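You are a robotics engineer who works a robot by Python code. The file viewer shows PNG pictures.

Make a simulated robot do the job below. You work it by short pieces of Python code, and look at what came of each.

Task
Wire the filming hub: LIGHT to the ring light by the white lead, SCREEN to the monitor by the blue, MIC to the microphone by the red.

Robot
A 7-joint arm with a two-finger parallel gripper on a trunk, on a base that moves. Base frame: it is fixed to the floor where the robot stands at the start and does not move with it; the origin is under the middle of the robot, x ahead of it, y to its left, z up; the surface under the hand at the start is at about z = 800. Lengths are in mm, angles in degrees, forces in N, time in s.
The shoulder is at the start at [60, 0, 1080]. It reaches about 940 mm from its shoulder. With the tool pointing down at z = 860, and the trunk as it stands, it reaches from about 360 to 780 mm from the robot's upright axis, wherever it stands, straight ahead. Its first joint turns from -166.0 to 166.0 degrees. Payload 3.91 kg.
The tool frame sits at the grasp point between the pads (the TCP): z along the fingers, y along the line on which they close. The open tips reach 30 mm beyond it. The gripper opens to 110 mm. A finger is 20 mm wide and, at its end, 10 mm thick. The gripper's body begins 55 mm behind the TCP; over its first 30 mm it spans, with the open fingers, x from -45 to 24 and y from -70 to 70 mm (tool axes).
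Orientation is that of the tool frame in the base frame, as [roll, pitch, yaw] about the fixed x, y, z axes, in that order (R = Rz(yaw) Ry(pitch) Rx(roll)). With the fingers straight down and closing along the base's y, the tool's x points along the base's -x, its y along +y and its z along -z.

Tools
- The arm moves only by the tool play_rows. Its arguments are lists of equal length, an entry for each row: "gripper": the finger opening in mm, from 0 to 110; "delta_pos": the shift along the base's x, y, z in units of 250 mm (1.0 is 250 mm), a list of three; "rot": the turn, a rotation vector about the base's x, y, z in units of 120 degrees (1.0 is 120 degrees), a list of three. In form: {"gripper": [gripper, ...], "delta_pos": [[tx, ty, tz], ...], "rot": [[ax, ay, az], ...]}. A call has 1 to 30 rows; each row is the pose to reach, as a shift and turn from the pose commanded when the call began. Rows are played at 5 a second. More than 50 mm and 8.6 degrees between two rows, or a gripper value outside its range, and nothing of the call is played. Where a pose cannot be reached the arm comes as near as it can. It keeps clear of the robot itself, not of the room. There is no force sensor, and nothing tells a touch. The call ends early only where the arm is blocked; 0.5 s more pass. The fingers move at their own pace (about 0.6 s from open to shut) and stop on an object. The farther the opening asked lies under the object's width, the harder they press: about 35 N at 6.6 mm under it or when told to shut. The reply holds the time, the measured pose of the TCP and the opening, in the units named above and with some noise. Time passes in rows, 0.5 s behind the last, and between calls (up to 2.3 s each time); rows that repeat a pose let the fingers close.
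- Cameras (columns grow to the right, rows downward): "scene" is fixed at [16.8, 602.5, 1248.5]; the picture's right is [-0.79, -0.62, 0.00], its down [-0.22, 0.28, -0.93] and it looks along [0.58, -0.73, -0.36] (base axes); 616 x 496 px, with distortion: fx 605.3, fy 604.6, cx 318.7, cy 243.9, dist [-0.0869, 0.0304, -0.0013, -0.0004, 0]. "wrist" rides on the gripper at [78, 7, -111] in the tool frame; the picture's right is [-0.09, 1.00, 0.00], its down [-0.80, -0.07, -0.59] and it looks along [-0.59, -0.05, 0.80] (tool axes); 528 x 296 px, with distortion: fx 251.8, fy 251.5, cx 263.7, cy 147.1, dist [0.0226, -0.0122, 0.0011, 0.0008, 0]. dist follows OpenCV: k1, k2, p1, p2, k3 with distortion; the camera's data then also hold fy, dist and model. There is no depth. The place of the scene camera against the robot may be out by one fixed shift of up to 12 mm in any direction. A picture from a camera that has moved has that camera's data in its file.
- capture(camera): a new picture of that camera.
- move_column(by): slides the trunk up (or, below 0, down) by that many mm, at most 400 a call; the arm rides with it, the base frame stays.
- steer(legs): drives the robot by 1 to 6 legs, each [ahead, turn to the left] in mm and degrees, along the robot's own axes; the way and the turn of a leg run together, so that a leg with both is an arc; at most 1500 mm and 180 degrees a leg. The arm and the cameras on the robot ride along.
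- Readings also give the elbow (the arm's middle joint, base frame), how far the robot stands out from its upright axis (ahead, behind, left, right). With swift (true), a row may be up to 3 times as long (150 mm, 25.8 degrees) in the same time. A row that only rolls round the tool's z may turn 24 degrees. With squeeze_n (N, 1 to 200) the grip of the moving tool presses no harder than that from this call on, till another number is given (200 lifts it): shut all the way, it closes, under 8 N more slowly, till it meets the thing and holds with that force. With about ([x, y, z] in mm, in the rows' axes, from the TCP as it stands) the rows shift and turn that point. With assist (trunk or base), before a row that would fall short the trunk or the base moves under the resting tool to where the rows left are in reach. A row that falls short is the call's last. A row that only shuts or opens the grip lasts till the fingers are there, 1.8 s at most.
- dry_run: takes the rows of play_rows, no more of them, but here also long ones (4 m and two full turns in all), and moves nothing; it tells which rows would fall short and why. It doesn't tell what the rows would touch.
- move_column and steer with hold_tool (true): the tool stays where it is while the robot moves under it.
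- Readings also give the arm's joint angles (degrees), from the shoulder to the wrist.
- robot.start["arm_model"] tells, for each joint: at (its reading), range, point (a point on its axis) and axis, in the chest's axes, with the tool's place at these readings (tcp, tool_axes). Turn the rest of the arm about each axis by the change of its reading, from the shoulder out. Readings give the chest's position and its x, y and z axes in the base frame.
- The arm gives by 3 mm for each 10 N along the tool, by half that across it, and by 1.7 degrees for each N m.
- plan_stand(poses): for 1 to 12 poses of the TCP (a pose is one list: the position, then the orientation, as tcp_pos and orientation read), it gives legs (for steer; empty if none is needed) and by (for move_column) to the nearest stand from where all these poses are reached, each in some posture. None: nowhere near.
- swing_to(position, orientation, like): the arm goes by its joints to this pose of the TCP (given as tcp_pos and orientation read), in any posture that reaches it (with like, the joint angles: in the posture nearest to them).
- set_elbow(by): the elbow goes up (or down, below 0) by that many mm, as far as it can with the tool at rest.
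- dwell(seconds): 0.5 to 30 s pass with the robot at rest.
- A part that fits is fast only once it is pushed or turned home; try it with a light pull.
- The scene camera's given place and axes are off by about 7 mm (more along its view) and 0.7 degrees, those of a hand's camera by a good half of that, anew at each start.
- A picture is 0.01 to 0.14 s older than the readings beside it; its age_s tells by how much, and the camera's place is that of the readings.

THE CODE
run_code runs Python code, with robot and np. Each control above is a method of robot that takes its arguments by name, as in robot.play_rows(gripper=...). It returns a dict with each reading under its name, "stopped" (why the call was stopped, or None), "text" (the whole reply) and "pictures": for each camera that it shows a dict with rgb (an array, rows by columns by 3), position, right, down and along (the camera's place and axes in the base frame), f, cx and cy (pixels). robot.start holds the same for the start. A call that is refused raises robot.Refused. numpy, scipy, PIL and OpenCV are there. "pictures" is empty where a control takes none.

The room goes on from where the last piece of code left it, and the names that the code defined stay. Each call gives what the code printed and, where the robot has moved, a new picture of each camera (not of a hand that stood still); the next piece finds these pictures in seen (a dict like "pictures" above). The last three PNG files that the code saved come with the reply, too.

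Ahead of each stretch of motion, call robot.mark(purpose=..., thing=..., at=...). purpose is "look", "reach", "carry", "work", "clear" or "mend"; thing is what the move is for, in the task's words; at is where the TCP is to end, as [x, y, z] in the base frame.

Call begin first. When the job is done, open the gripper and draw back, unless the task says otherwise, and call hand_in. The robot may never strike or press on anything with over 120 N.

Request:
begin()

```text
The code runs in /workdir/runs/start0.
clock: 0.0
tcp_pos: [432.2, -122.4, 1150.5]
orientation: [-180.0, 0.0, -179.9]
gripper_width: 109.9
joint angles: [18.1, 2.7, -0.2, 110.3, 0.0, 67.1, -18.3]
elbow: [115.1, -16.7, 1455.8]
trunk travel left (down, up): [-525.0, 85.0]
robot x, y, heading: [1.9, 1.3, -0.2]
stands out: [483.0, 253.0, 258.0, 258.0]
chest position: [0.8, 0.1, 1080.1]
chest axes: [[1.0, 0.0, 0.0], [0.0, 1.0, 0.0], [0.0, 0.0, 1.0]]
at 0 s; pictures: scene, wrist
```

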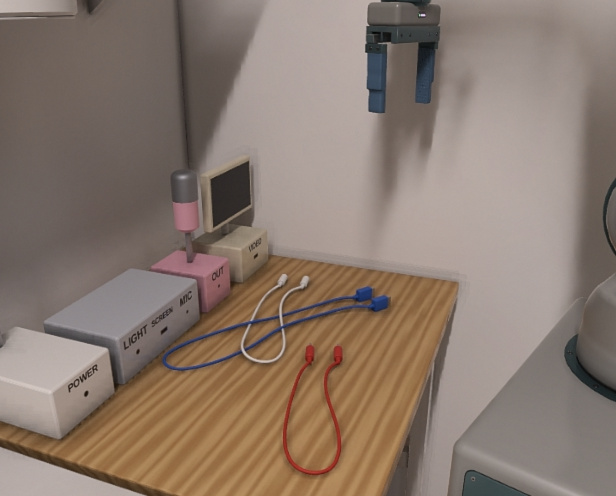

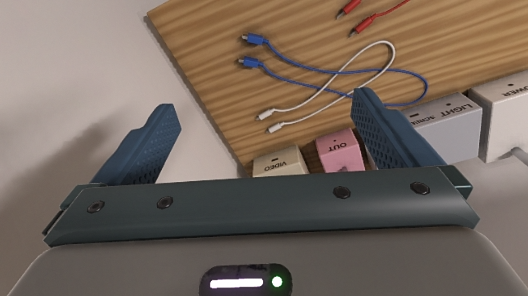

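```python
import numpy as np, cv2
from PIL import Image
print(robot.start.keys())
for k,v in robot.start.items():
    if k!='pictures': print(k, v)
for c,p in robot.start['pictures'].items():
    print(c,{k:(v if k!='rgb' else v.shape) for k,v in p.items()})
s=robot.start['pictures']['scene']['rgb']; w=robot.start['pictures']['wrist']['rgb']
Image.fromarray(s).crop((0,140,420,496)).resize((1680,1424),Image.LANCZOS).save('a.png')
Image.fromarray(w).resize((1584,888),Image.LANCZOS).save('b.png')
```

```text
dict_keys(['stopped', 'text', 'clock', 'tcp_pos', 'orientation', 'gripper_width', 'joint angles', 'elbow', 'trunk travel left (down, up)', 'robot x, y, heading', 'stands out', 'chest position', 'chest axes', 'pictures', 'arm_model'])
stopped None
text clock: 0.0
tcp_pos: [432.2, -122.4, 1150.5]
orientation: [-180.0, 0.0, -179.9]
gripper_width: 109.9
joint angles: [18.1, 2.7, -0.2, 110.3, 0.0, 67.1, -18.3]
elbow: [115.1, -16.7, 1455.8]
trunk travel left (down, up): [-525.0, 85.0]
robot x, y, heading: [1.9, 1.3, -0.2]
stands out: [483.0, 253.0, 258.0, 258.0]
chest position: [0.8, 0.1, 1080.1]
chest axes: [[1.0, 0.0, 0.0], [0.0, 1.0, 0.0], [0.0, 0.0, 1.0]]
clock 0.0
tcp_pos [432.2, -122.4, 1150.5]
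orientation [-180.0, 0.0, -179.9]
gripper_width 109.9
joint angles [18.1, 2.7, -0.2, 110.3, 0.0, 67.1, -18.3]
elbow [115.1, -16.7, 1455.8]
trunk travel left (down, up) [-525.0, 85.0]
robot x, y, heading [1.9, 1.3, -0.2]
stands out [483.0, 253.0, 258.0, 258.0]
chest position [0.8, 0.1, 1080.1]
chest axes [[1.0, 0.0, 0.0], [0.0, 1.0, 0.0], [0.0, 0.0, 1.0]]
arm_model {'at': [18.09, 2.66, -0.23, 110.27, 0.01, 67.06, -18.33], 'range': [[-164.0, 164.0], [-84.0, 118.0], [-147.0, 147.0], [2.0, 147.0], [-164.0, 164.0], [-115.0, 115.0], [-172.0, 172.0]], 'point': [[60.0, 0.0, -159.9], [60.0, 0.0, 0.1], [65.0, -1.7, 113.9], [112.6, -17.4, 377.9], [224.5, -54.5, 369.1], [432.6, -123.4, 276.3], [432.6, -123.4, 206.3]], 'axis': [[0.0, 0.0, -1.0], [0.3105, 0.9506, 0.0], [0.0441, -0.0145, 0.9989], [0.3143, 0.9493, -0.0001], [0.8743, -0.2895, -0.3897], [0.3144, 0.9493, 0.0], [0.0, -0.0001, -1.0]], 'slides': [False, False, False, False, False, False, False], 'tcp': [432.6, -123.4, 71.3], 'tool_axes': [[-1.0, -0.0001, 0.0], [-0.0001, 1.0, -0.0001], [0.0, -0.0001, -1.0]]}
scene {'position': array([  16.8,  602.5, 1248.5]), 'right': array([-0.7873, -0.6166,  0.    ]), 'down': array([-0.2209,  0.2821, -0.9336]), 'along': array([ 0.5757, -0.735 , -0.3583]), 'f': 605.3, 'cx': 318.7, 'cy': 243.9, 'fy': 604.6, 'dist': array([-0.0869,  0.0304, -0.0013, -0.0004,  0.    ]), 'model': 'radial', 'age_s': 0.078, 'rgb': (496, 616, 3)}
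wrist {'position': array([ 353. , -115.3, 1262.9]), 'right': array([0.0876, 0.9961, 0.0014]), 'down': array([ 0.8012, -0.0713,  0.5942]), 'along': array([ 0.592 , -0.051 , -0.8043]), 'f': 251.8, 'cx': 263.7, 'cy': 147.1, 'fy': 251.5, 'dist': array([ 0.0226, -0.0122,  0.0011,  0.0008,  0.    ]), 'model': 'radial', 'age_s': 0.09, 'rgb': (296, 528, 3)}
at 0 s; pictures: a.png, b.png
```

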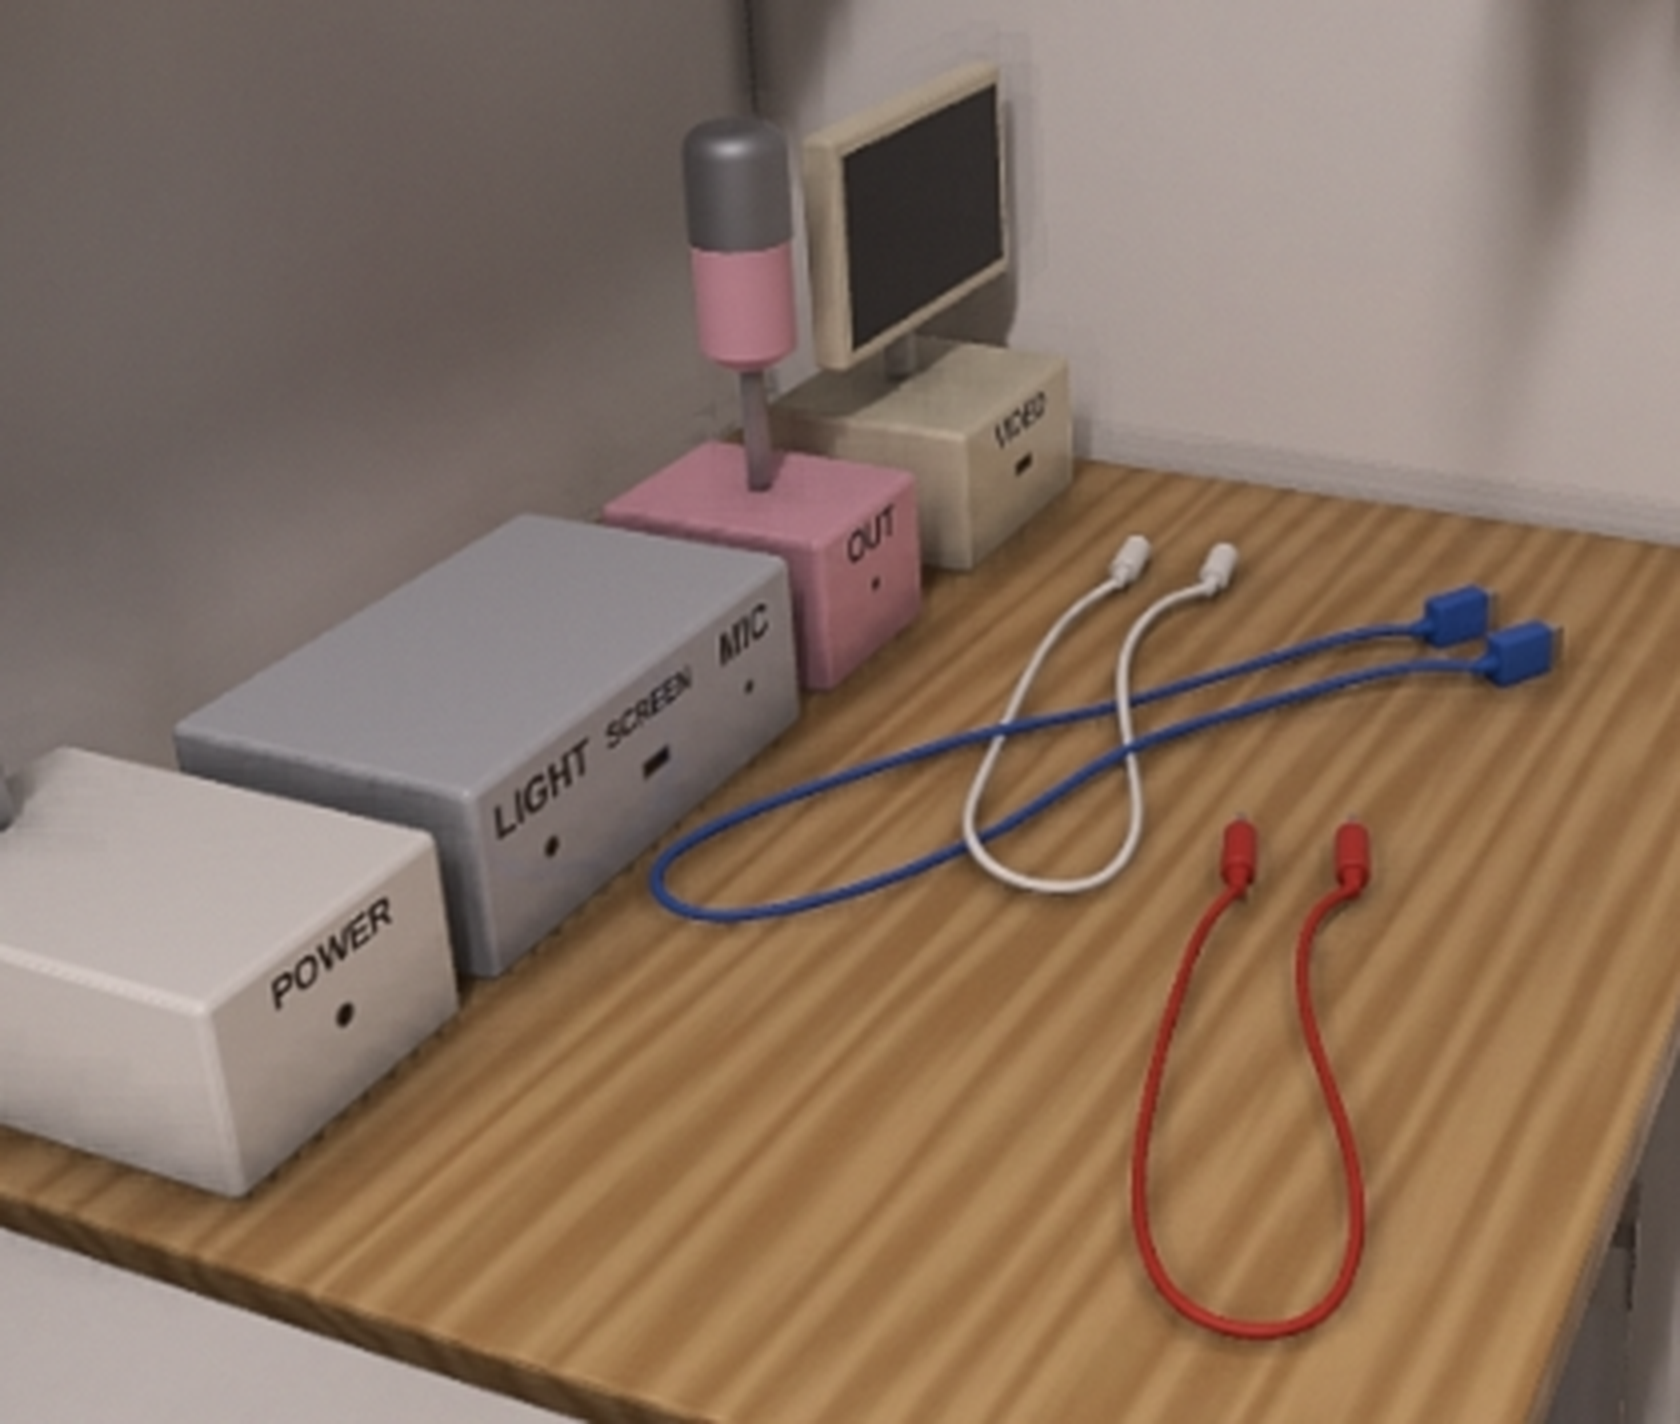

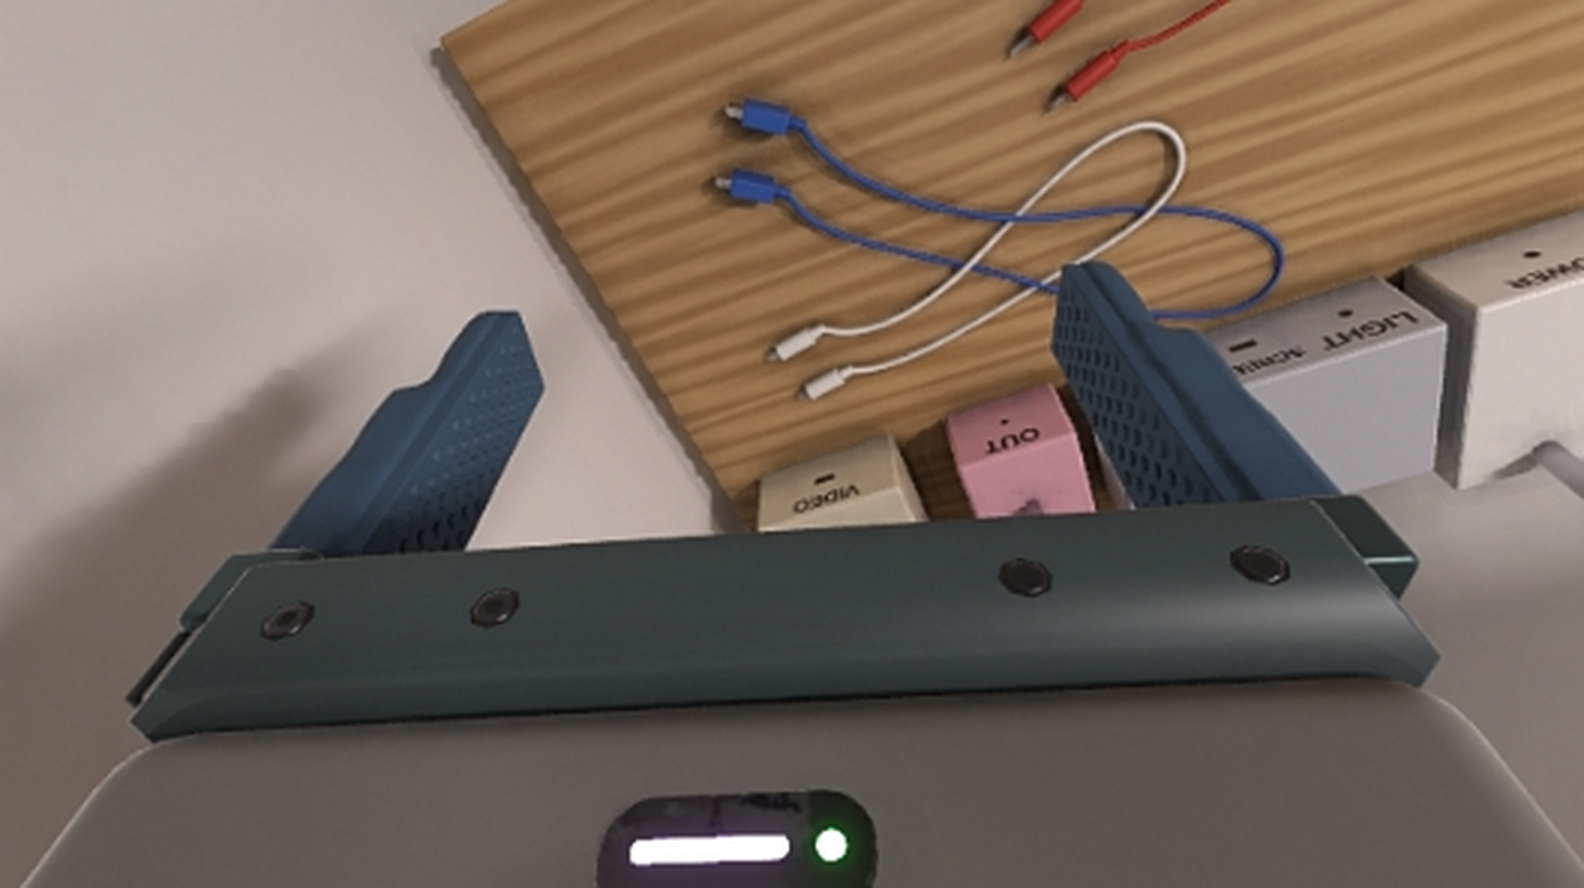

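```python
import numpy as np, cv2
from PIL import Image, ImageDraw
from scipy.spatial.transform import Rotation as Rot
from scipy.optimize import least_squares
np.set_printoptions(precision=2,suppress=True,linewidth=160)
def cap(cam,n=6):
    ps=[robot.capture(camera=cam) for i in range(n)]
    pp=[p['pictures'][cam] for p in ps]
    q=dict(pp[-1]); q['rgb']=np.mean([p['rgb'].astype(float) for p in pp],0)
    for k in ['position','right','down','along']: q[k]=np.mean([p[k] for p in pp],0)
    q['raw']=ps[-1]
    return q
def Rm(c):
    M=np.array([c['right'],c['down'],c['along']]).T
    u,s,vt=np.linalg.svd(M); return u@vt
def K(c): return np.array([[c['f'],0,c['cx']],[0,c['fy'],c['cy']],[0,0,1]])
def ray(c,uv):
    p=cv2.undistortPoints(np.array(uv,float).reshape(1,1,2),K(c),np.array(c['dist'])).ravel()
    d=Rm(c)@np.array([p[0],p[1],1]); return np.array(c['position'],float),d/np.linalg.norm(d)
def proj(c,P):
    P=np.atleast_2d(np.array(P,float)); X=(P-c['position'])@Rm(c)
    uv,_=cv2.projectPoints(X,np.zeros(3),np.zeros(3),K(c),np.array(c['dist'])); return uv.reshape(-1,2)
def onz(c,uv,z):
    o,d=ray(c,uv); return o+d*(z-o[2])/d[2]
def tri(*obs):
    A=np.zeros((3,3));b=np.zeros(3);rs=[ray(c,uv) for c,uv in obs]
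    for o,d in rs:
        M=np.eye(3)-np.outer(d,d);A+=M;b+=M@o
    P=np.linalg.solve(A,b)
    return P,[round(float(np.linalg.norm(np.cross(P-o,d))),1) for o,d in rs]
def zoom(c,box,s,name,grid=10,pts=None,gain=1.0):
    x0,y0,x1,y1=box
    im=np.clip(c['rgb']*gain,0,255).astype(np.float32)
    M=np.array([[1/s,0,x0],[0,1/s,y0]],float)
    out=cv2.warpAffine(im,M,(int((x1-x0)*s),int((y1-y0)*s)),flags=cv2.INTER_CUBIC|cv2.WARP_INVERSE_MAP)
    I=Image.fromarray(np.clip(out,0,255).astype(np.uint8)); d=ImageDraw.Draw(I)
    if grid:
        for x in range(int(np.ceil(x0/grid)*grid),int(x1),grid):
            d.line([((x-x0)*s,0),((x-x0)*s,8)],fill=(255,255,0)); d.text(((x-x0)*s+2,8),str(x),fill=(255,255,0))
        for y in range(int(np.ceil(y0/grid)*grid),int(y1),grid):
            d.line([(0,(y-y0)*s),(8,(y-y0)*s)],fill=(255,255,0)); d.text((10,(y-y0)*s-5),str(y),fill=(255,255,0))
    if pts is not None:
        for u,v in pts:
            X,Y=(u-x0)*s,(v-y0)*s
            d.line([(X-4,Y),(X+4,Y)],fill=(0,255,0));d.line([(X,Y-4),(X,Y+4)],fill=(0,255,0))
    if name: I.save(name)
    return I
S0=cap('scene',8);W0=cap('wrist',8)
print(S0['raw']['text']); print(W0['position'],W0['right'],W0['down'],W0['along'])
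zoom(S0,(220,260,400,380),8,'a.png')
zoom(W0,(220,0,420,150),8,'b.png')
zoom(S0,(40,220,280,440),6,'c.png')
```

```text
taken
[ 353.  -115.3 1262.9] [0.09 1.   0.  ] [ 0.8  -0.07  0.59] [ 0.59 -0.05 -0.8 ]
at 0 s; pictures: a.png, b.png, c.png
```

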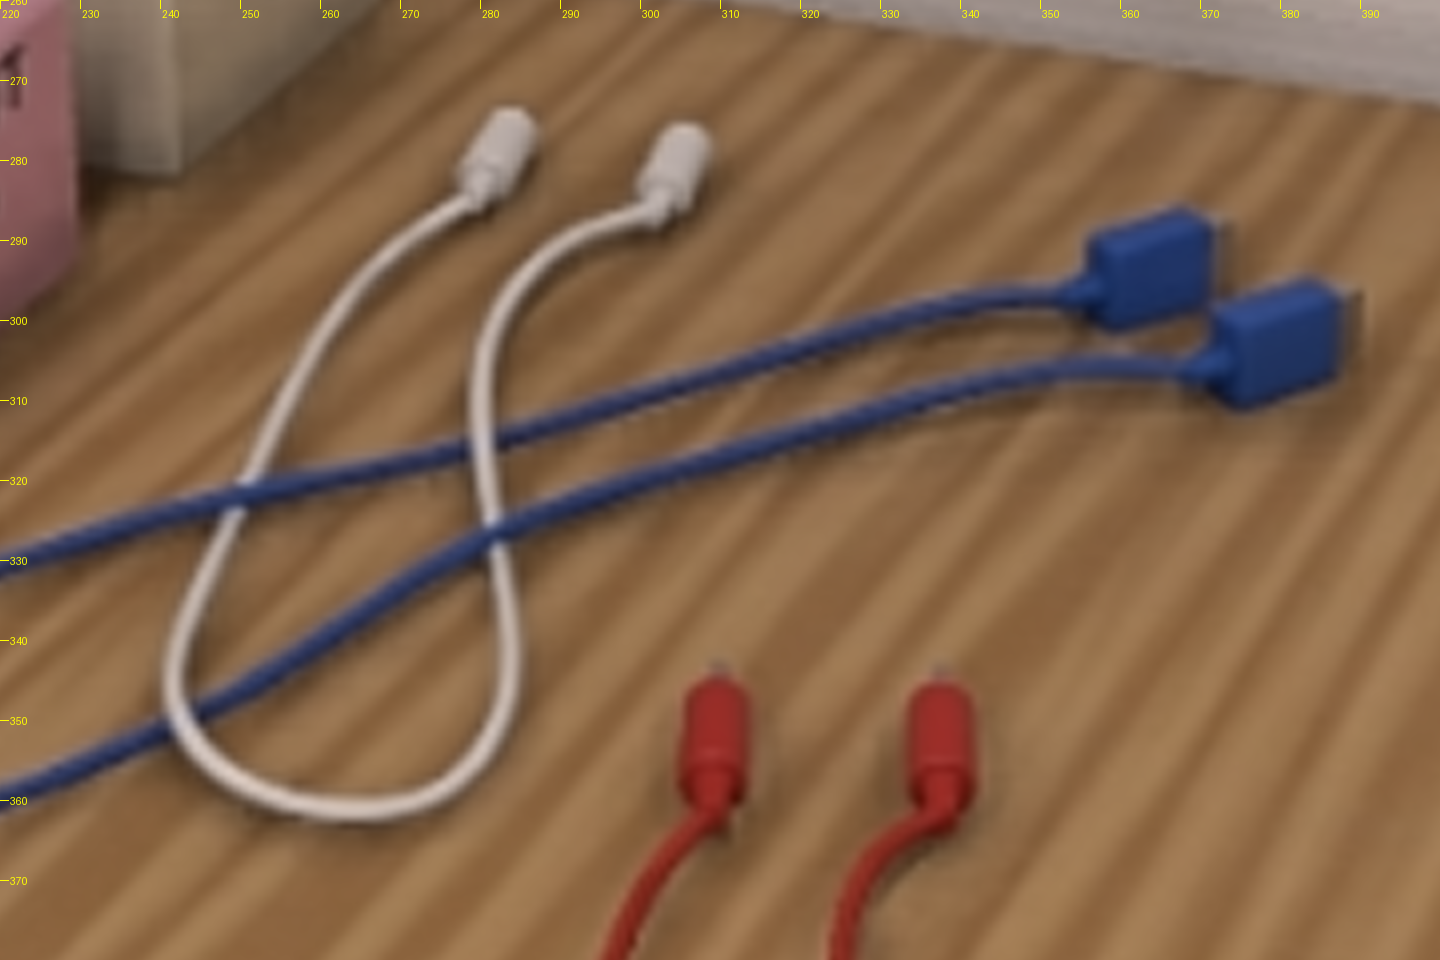

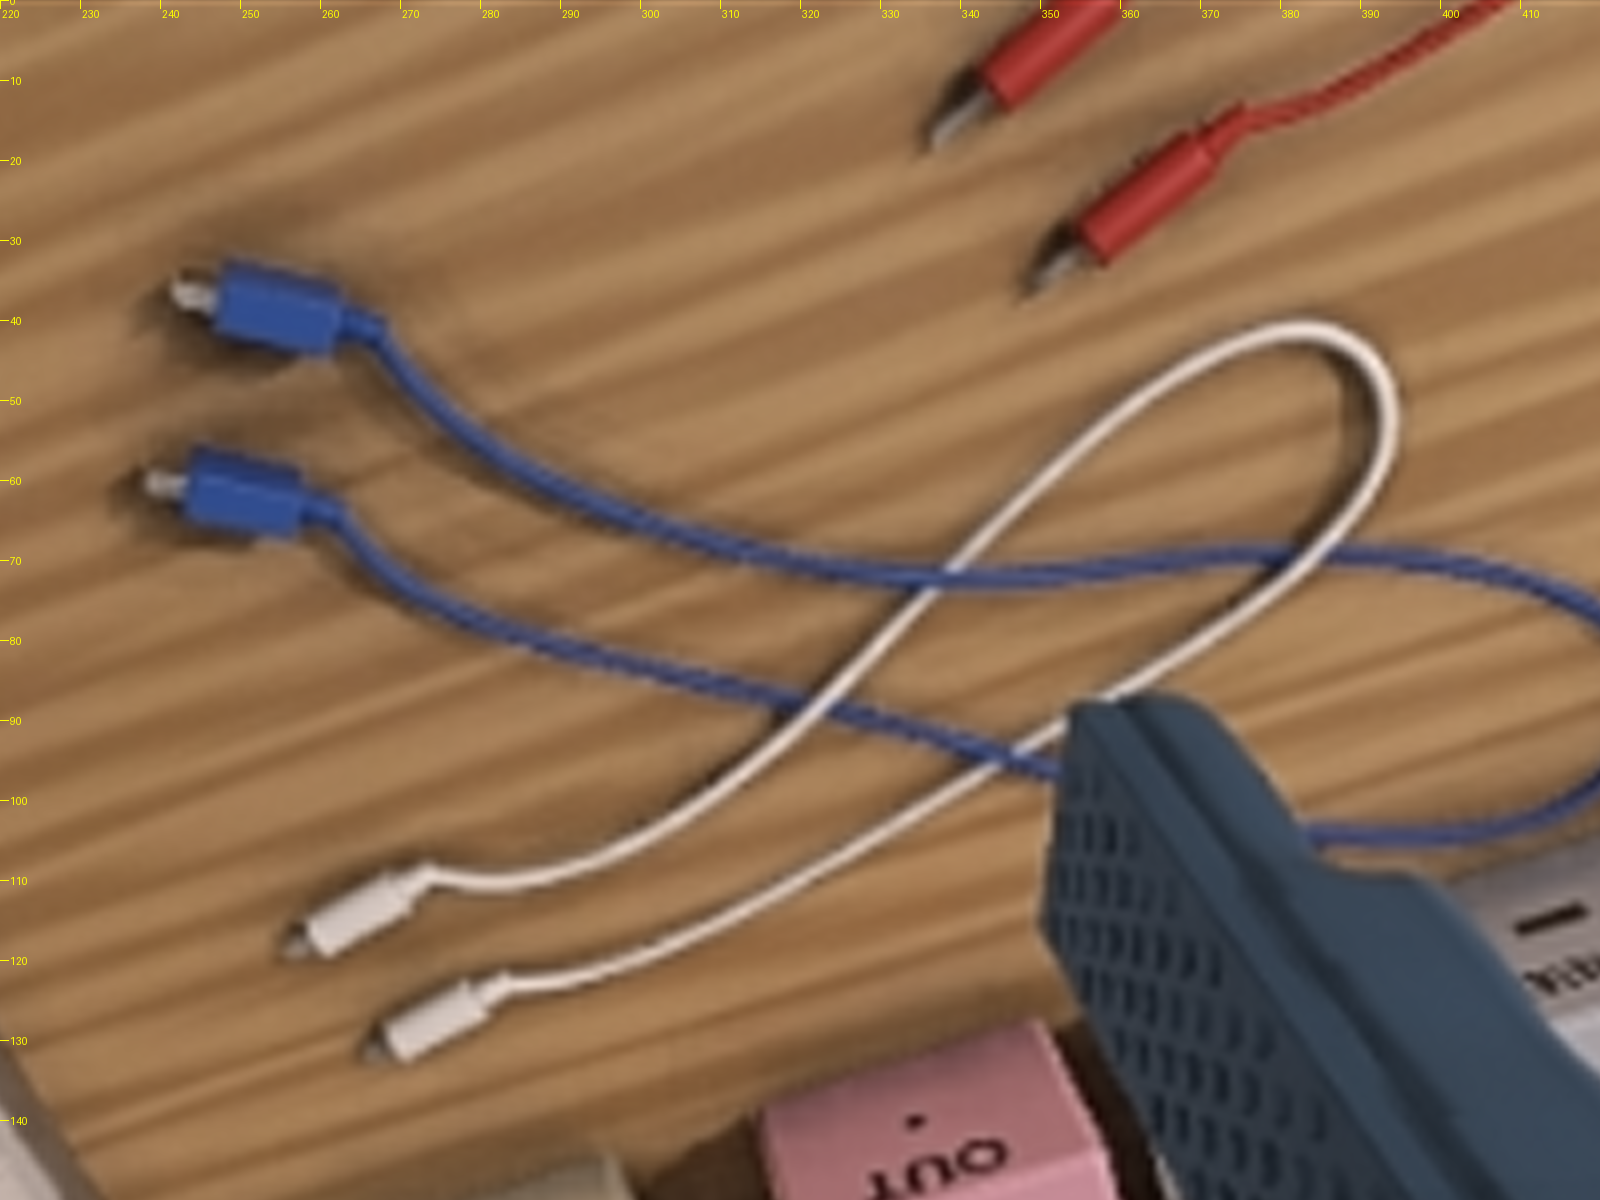

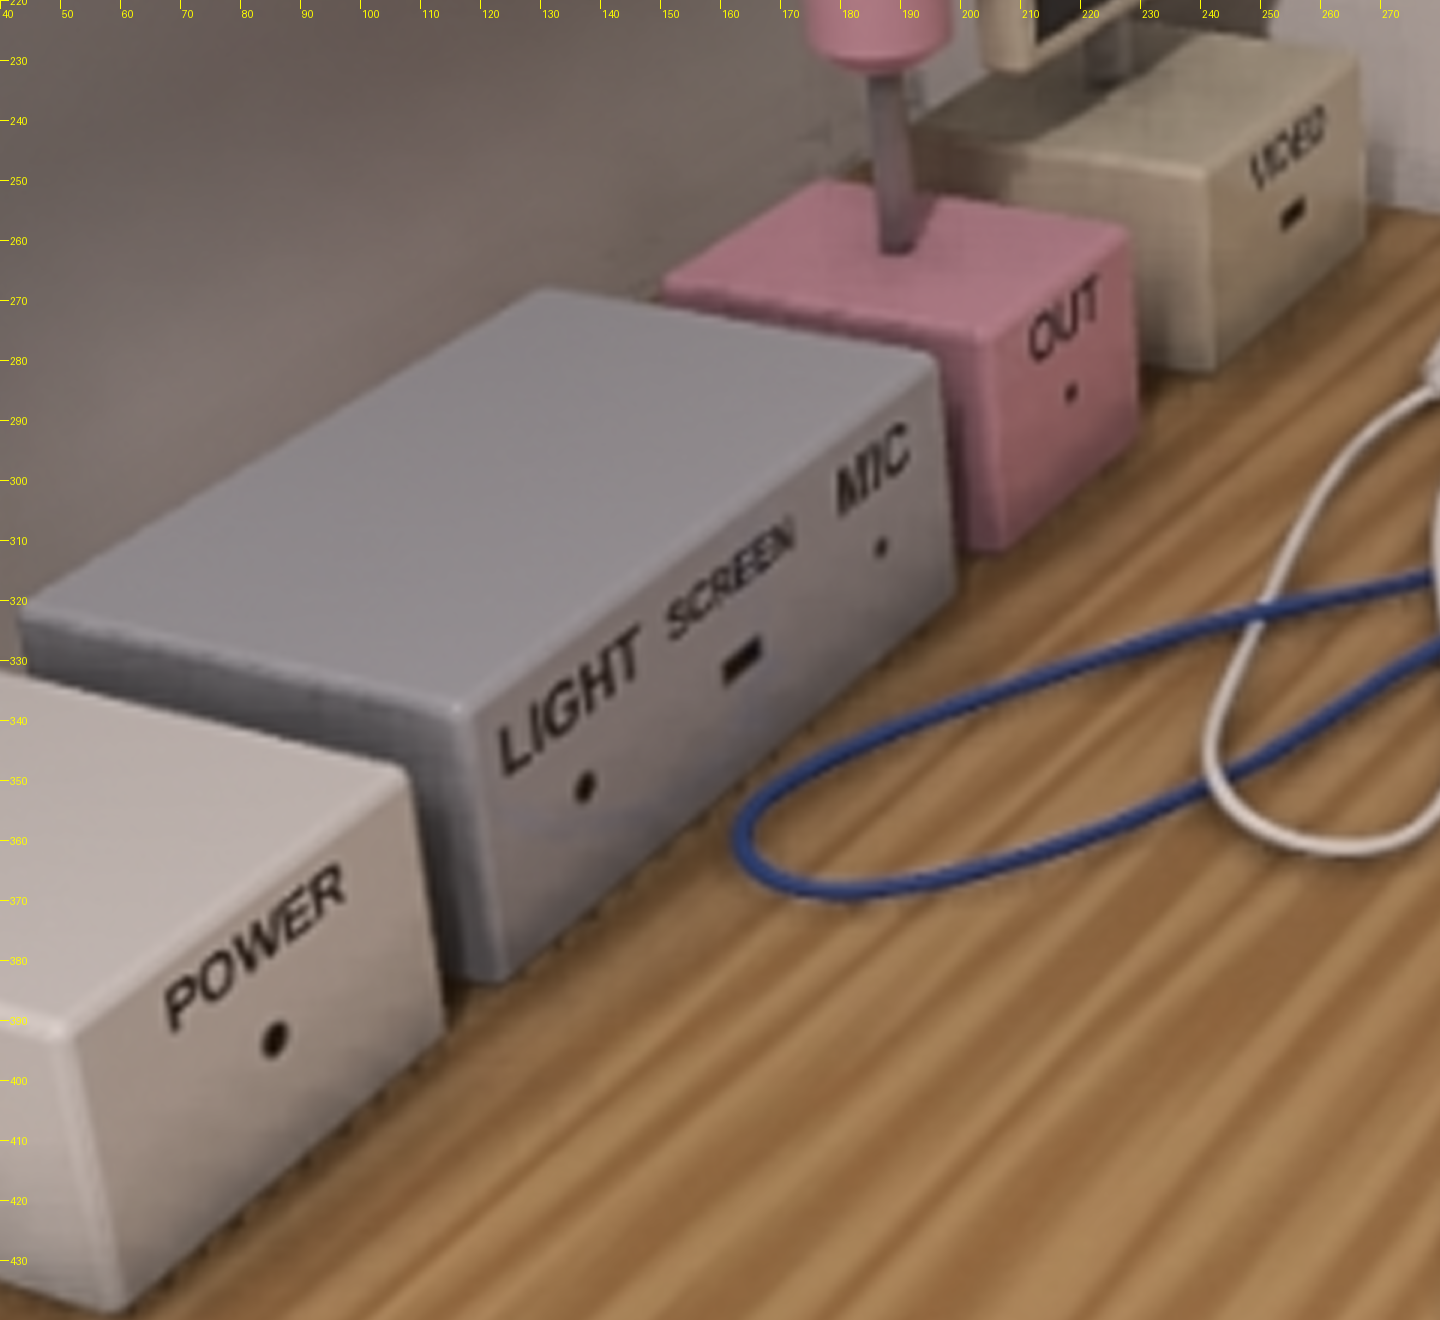

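```python
def blob(c,uv,r=4):
    u,v=int(round(uv[0])),int(round(uv[1]))
    g=c['rgb'].mean(2)[v-r:v+r+1,u-r:u+r+1]
    bg=np.percentile(g,75); w=np.clip(bg-g-0.2*(bg-g.min()),0,None)
    yy,xx=np.mgrid[v-r:v+r+1,u-r:u+r+1]
    return np.array([(w*xx).sum()/w.sum(),(w*yy).sum()/w.sum()])
sockS={'OUT':blob(S0,(218.4,285.3),3),'SCREEN':blob(S0,(163.5,330.2),5),'LIGHT':blob(S0,(137.4,351.1),4),'POWER':blob(S0,(85.7,393.2),5),'VIDEO':blob(S0,(255.4,255.5),4),'MIC':blob(S0,(186.7,311),3)}
sockW={'OUT':blob(W0,(334.4,140.2),2),'SCREEN':np.array((413.8,115)),'LIGHT':blob(W0,(448.3,104.3),3),'POWER':blob(W0,(510.3,85),4),'VIDEO':blob(W0,(274.5,159.7),4)}
for k in sockW: print(k,sockS[k],sockW[k],tri((S0,sockS[k]),(W0,sockW[k])))
for k,a,b in [('B1',(379.5,303),(254.5,38.5)),('B2',(363.7,293.7),(250.5,61.5)),('W1',(304.2,280.5),(265,114)),('W2',(282,279),(274.5,127.5)),('R2',(309.3,352),(363.5,24.5)),('x1',(281.5,326.5),(337.5,72.3)),('x2',(280.3,315.3),(322,88.5)),('x3',(250,322),(346,94.5)),('x4',(242.5,350.3),(385,69.3)),('tablecorner',(458,283),(147.5,13.5))]:
    print(k,tri((S0,a),(W0,b)),onz(W0,b,805),onz(S0,a,805))
for uv in [(58,438),(114,391),(123,383.5),(199.5,318),(206,311.5),(230,293),(242,281.5),(267.5,260),(458,283),(385,496),(0,426),(140,496),(300,259.5)]:
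    print(uv,onz(S0,uv,800))
zoom(W0,(230,100,528,190),5,'a.png')
zoom(S0,(0,0,616,496),2.5,'b.png',grid=50)
```

```text
OUT [218.47 285.48] [334.33 140.2 ] (array([673.79,   9.67, 836.2 ]), [10.1, 10.1])
SCREEN [163.62 330.04] [413.8 115. ] (array([626.38, 157.61, 836.27]), [9.6, 9.6])
LIGHT [137.5  351.21] [448.05 104.01] (array([607.77, 214.93, 836.4 ]), [9.6, 9.6])
POWER [ 85.77 393.26] [510.17  84.42] (array([576.6 , 310.76, 837.05]), [9.2, 9.2])
VIDEO [255.43 255.61] [274.78 160.04] (array([ 714.71, -117.82,  837.29]), [9.4, 9.4])
B1 (array([ 462.84, -135.6 ,  817.68]), [8.2, 8.2]) [ 458.22 -139.78  805.  ] [ 484.96 -156.2   805.  ]
B2 (array([ 500.25, -146.66,  818.16]), [8.5, 8.5]) [ 496.36 -151.23  805.  ] [ 525.01 -169.38  805.  ]
W1 (array([ 610.74, -129.89,  814.57]), [9.9, 9.9]) [ 605.69 -134.21  805.  ] [ 638.1 -149.2  805. ]
W2 (array([ 646.19, -112.63,  812.93]), [10.2, 10.2]) [ 640.11 -116.75  805.  ] [ 673.22 -129.82  805.  ]
R2 (array([459.44,  44.25, 813.53]), [9.2, 9.2]) [452.87  42.2  805.  ] [479.27  33.33 805.  ]
x1 (array([538.47,  10.68, 810.29]), [10.3, 10.3]) [530.5    6.64 805.  ] [558.59   1.88 805.  ]
x2 (array([566.94, -16.64, 808.98]), [8.8, 8.8]) [559.96 -20.2  805.  ] [584.04 -24.22 805.  ]
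x3 (array([584.26,  30.87, 810.47]), [10.1, 10.1]) [576.75  27.   805.  ] [605.93  21.11 805.  ]
x4 (array([538.64,  95.2 , 810.04]), [8.1, 8.1]) [532.77  92.48 805.  ] [555.85  88.   805.  ]
tablecorner (array([ 410.33, -303.78,  808.22]), [5.8, 5.8]) [ 405.55 -307.85  805.  ] [ 418.04 -306.9   805.  ]
(58, 438) [589.57 353.21 800.  ]
(114, 391) [619.22 257.15 800.  ]
(123, 383.5) [624.54 239.66 800.  ]
(199.5, 318) [684.07  54.59 800.  ]
(206, 311.5) [692.72  33.1  800.  ]
(230, 293) [712.08 -39.21 800.  ]
(242, 281.5) [729.51 -85.79 800.  ]
(267.5, 260) [ 761.7 -187.9  800. ]
(458, 283) [ 422.56 -317.15  800.  ]
(385, 496) [251.11 195.87 800.  ]
(0, 426) [662.71 386.19 800.  ]
(140, 496) [442.9  348.59 800.  ]
(300, 259.5) [ 713.84 -228.68  800.  ]
at 0 s; pictures: a.png, b.png
```

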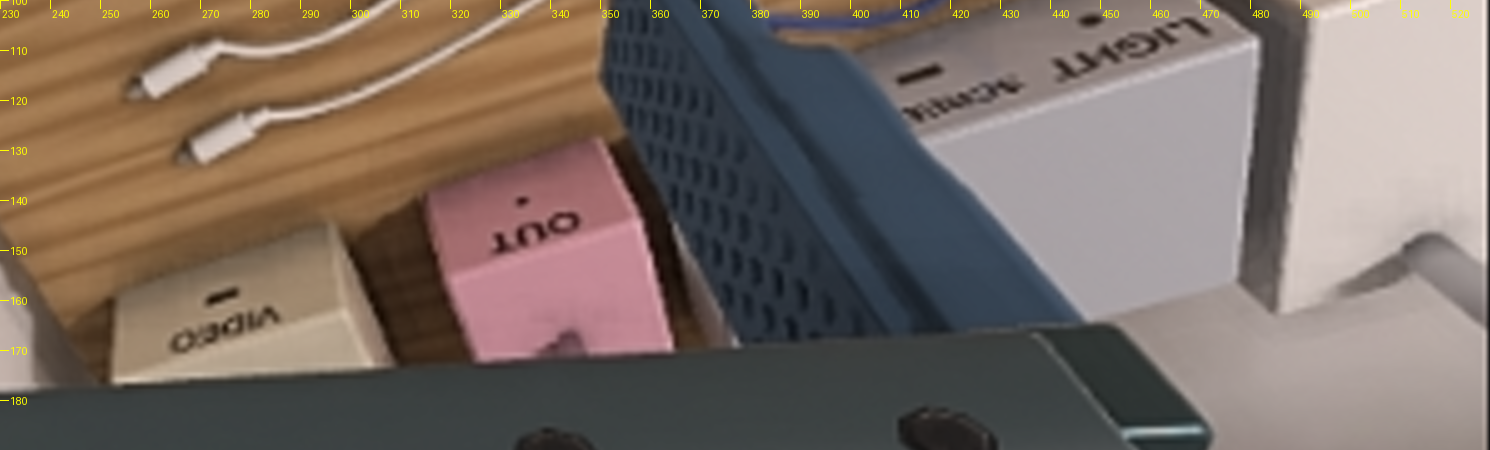

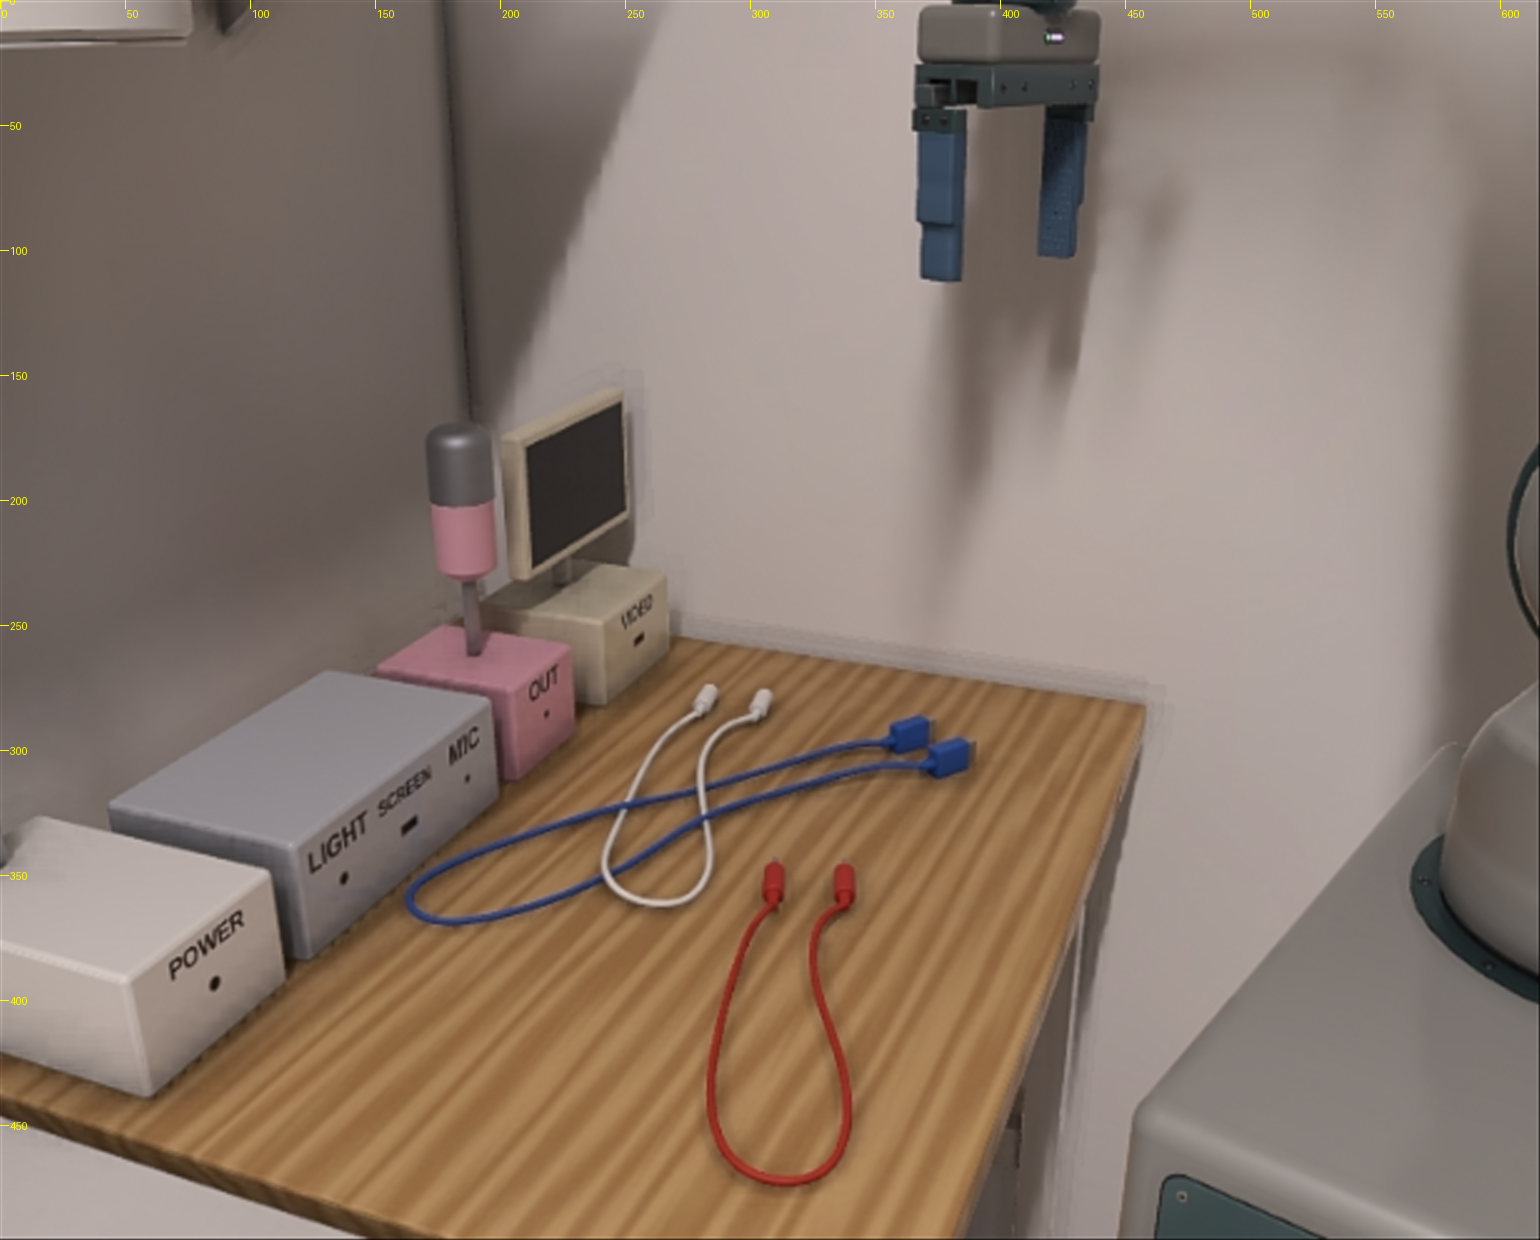

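```python
a=robot.capture(camera='wrist'); b=robot.capture(camera='wrist')
print(a.keys(), np.abs(a['pictures']['wrist']['rgb'].astype(float)-b['pictures']['wrist']['rgb']).mean())
print({k:v for k,v in a['pictures']['wrist'].items() if k!='rgb'})
T0=np.array([432.6,-123.4,1151.3]); R0=np.diag([-1.,1,-1])
np.set_printoptions(precision=4)
print(R0.T@(W0['position']-T0), (R0.T@Rm(W0)).T)
np.set_printoptions(precision=2)
pts=np.array([[x,y,30] for y in(-65,-55,55,65) for x in (10,-10)],float)
Pw=T0+pts@R0.T
print(proj(W0,Pw)); print(proj(S0,Pw))
I1=zoom(W0,(110,90,200,190),9,None,pts=proj(W0,Pw),gain=1.6);I2=zoom(W0,(335,75,425,175),9,None,pts=proj(W0,Pw),gain=1.6)
I=Image.new('RGB',(1620,900));I.paste(I1,(0,0));I.paste(I2,(810,0));I.save('a.png')
zoom(S0,(350,0,460,125),9,'b.png',pts=proj(S0,Pw),gain=1.4)
```

```text
dict_keys(['stopped', 'text', 'taken', 'pictures']) 4.9405627218127215
{'position': array([ 353. , -115.3, 1262.9]), 'right': array([0.09, 1.  , 0.  ]), 'down': array([ 0.8 , -0.07,  0.59]), 'along': array([ 0.59, -0.05, -0.8 ]), 'f': 251.8, 'cx': 263.7, 'cy': 147.1, 'fy': 251.5, 'dist': array([ 0.02, -0.01,  0.  ,  0.  ,  0.  ]), 'model': 'radial', 'age_s': 0.09}
[  79.6    8.1 -111.6] [[-0.0876  0.9962 -0.0014]
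 [-0.8012 -0.0713 -0.5942]
 [-0.592  -0.051   0.8043]]
[[157.33 110.36]
 [167.36 136.59]
 [172.94 109.12]
 [181.9  135.5 ]
 [350.8   94.72]
 [347.17 123.07]
 [367.75  93.32]
 [362.87 121.89]]
[[436.16 108.49]
 [423.82 107.16]
 [432.85 109.28]
 [420.44 107.93]
 [392.19 119.05]
 [379.03 117.45]
 [388.05 120.04]
 [374.82 118.42]]
at 0 s; pictures: a.png, b.png
```

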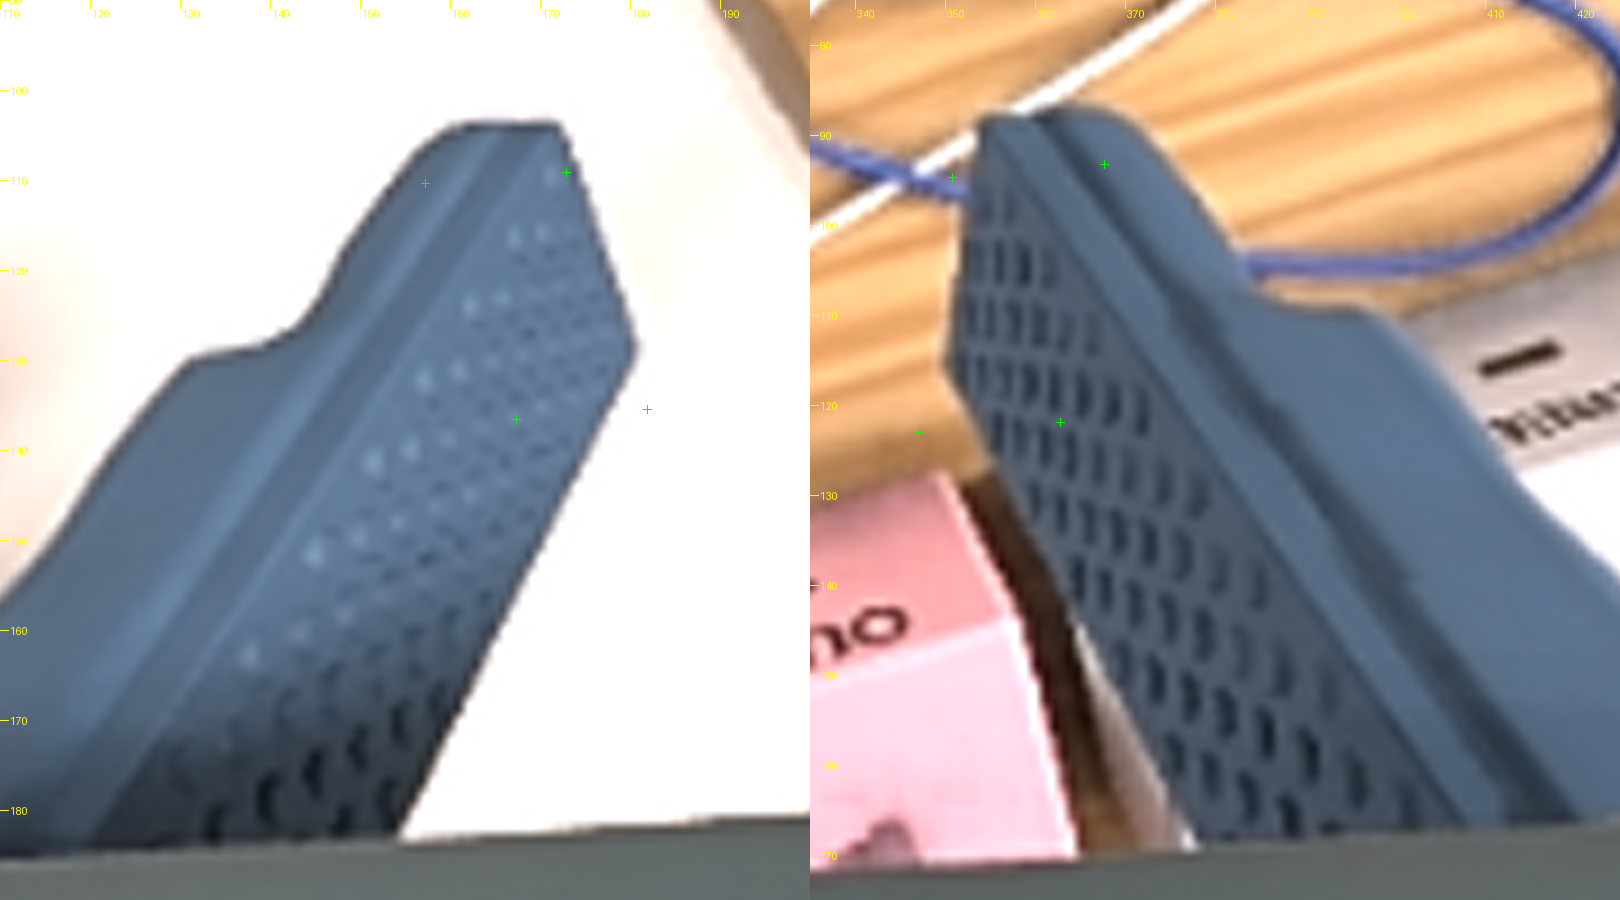

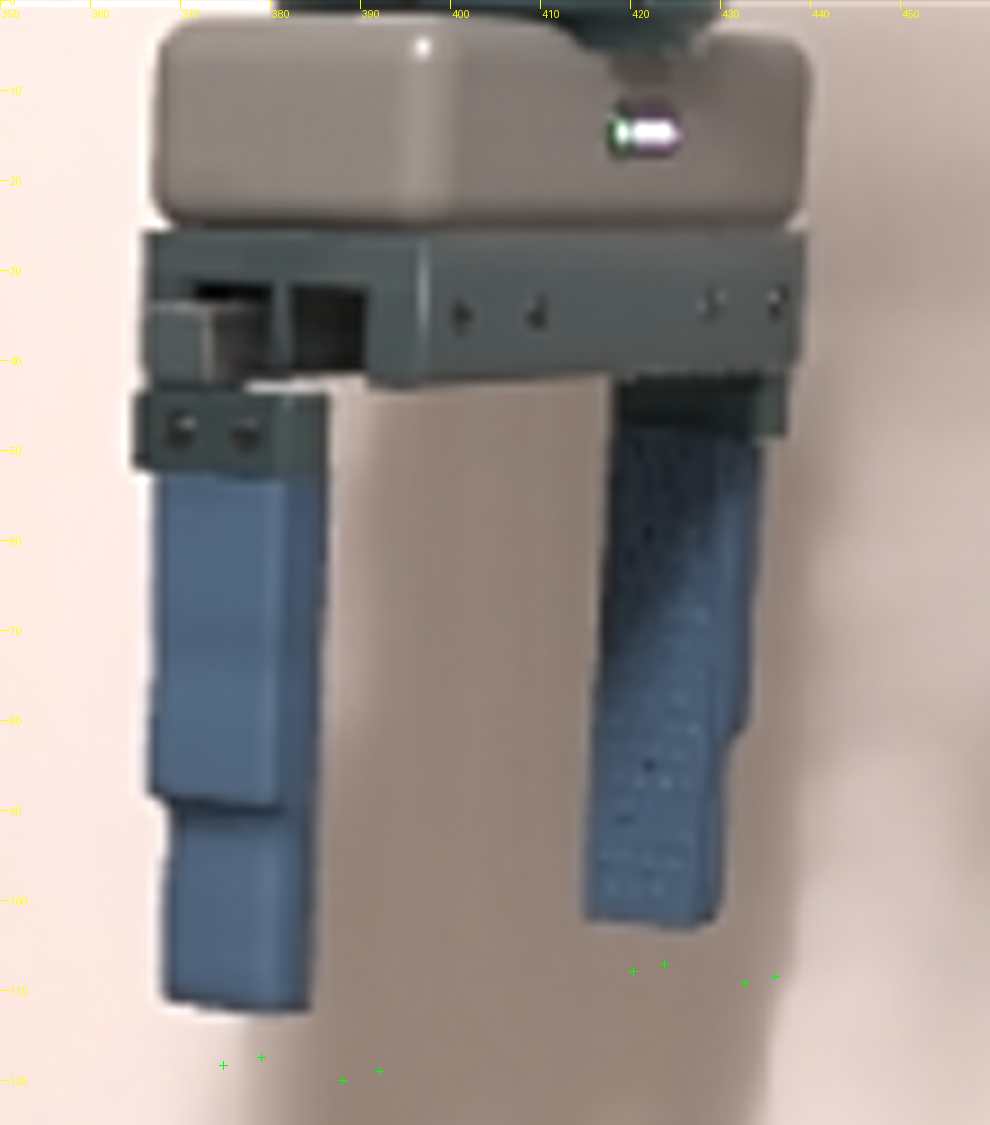

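```python
zoom(S0,(0,0,200,100),8,'a.png',gain=1.3)
zoom(S0,(0,130,140,400),5,'b.png',gain=1.5)
nrm=np.array([np.cos(np.radians(17.9)),np.sin(np.radians(17.9)),0]); lat=np.array([-nrm[1],nrm[0],0])
def tf(P): return np.array([P@nrm,P@lat,P[2]])
for nm,uv,z in [('mic stand',(189.5,261),865),('mic fl',(204,274.5),865),('mic fr',(228,257.5),865),('mon stand',(224.5,233),865),('mon fl',(240,248),865),('ring stand',(0,345),865),('pow fr',(107,348),865),('pow back',(16,326.5),865),('hub fl',(116,338),865),('hub bl',(43,320.5),865),('corner',(187,240),800)]:
    print(nm,tf(onz(S0,uv,z)))
for uv in [(75,15),(0,17),(75,0),(90,12),(180,50),(187,160)]:
    o,d=ray(S0,uv)
    print(uv,[tf(o+d*(X-o@nrm)/(d@nrm)) for X in (450,550,650,750,820)])
```

```text
mic stand [ 718.85 -221.94  865.  ]
mic fl [ 668.15 -182.03  865.  ]
mic fr [ 666.21 -257.75  865.  ]
mon stand [ 729.58 -362.52  865.  ]
mon fl [ 667.34 -303.86  865.  ]
ring stand [797.99 100.63 865.  ]
pow fr [666.72  56.59 865.  ]
pow back [816.32  56.11 865.  ]
hub fl [671.87  32.15 865.  ]
hub bl [794.67  29.55 865.  ]
corner [ 872.96 -454.36  800.  ]
(75, 15) [array([ 450.  ,  283.84, 1249.56]), array([ 550.  ,  169.57, 1249.99]), array([ 650.  ,   55.3 , 1250.41]), array([ 750.  ,  -58.97, 1250.84]), array([ 820.  , -138.96, 1251.14])]
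(0, 17) [array([ 450.  ,  336.46, 1249.3 ]), array([ 550.  ,  243.34, 1249.62]), array([ 650.  ,  150.22, 1249.94]), array([ 750.  ,   57.1 , 1250.25]), array([ 820.  ,   -8.09, 1250.48])]
(75, 0) [array([ 450.  ,  282.44, 1257.48]), array([ 550.  ,  167.61, 1261.09]), array([ 650.  ,   52.78, 1264.7 ]), array([ 750.  ,  -62.05, 1268.31]), array([ 820.  , -142.43, 1270.84])]
(90, 12) [array([ 450.  ,  271.1 , 1251.07]), array([ 550.  ,  151.72, 1252.1 ]), array([ 650.  ,   32.33, 1253.13]), array([ 750.  ,  -87.05, 1254.16]), array([ 820.  , -170.63, 1254.88])]
(180, 50) [array([ 450.  ,  179.43, 1224.7 ]), array([ 550.  ,   23.2 , 1215.14]), array([ 650.  , -133.03, 1205.58]), array([ 750.  , -289.26, 1196.01]), array([ 820.  , -398.62, 1189.32])]
(187, 160) [array([ 450.  ,  180.64, 1144.22]), array([ 550.  ,   24.89, 1102.31]), array([ 650.  , -130.85, 1060.4 ]), array([ 750.  , -286.59, 1018.49]), array([ 820.  , -395.61,  989.16])]
at 0 s; pictures: a.png, b.png
```

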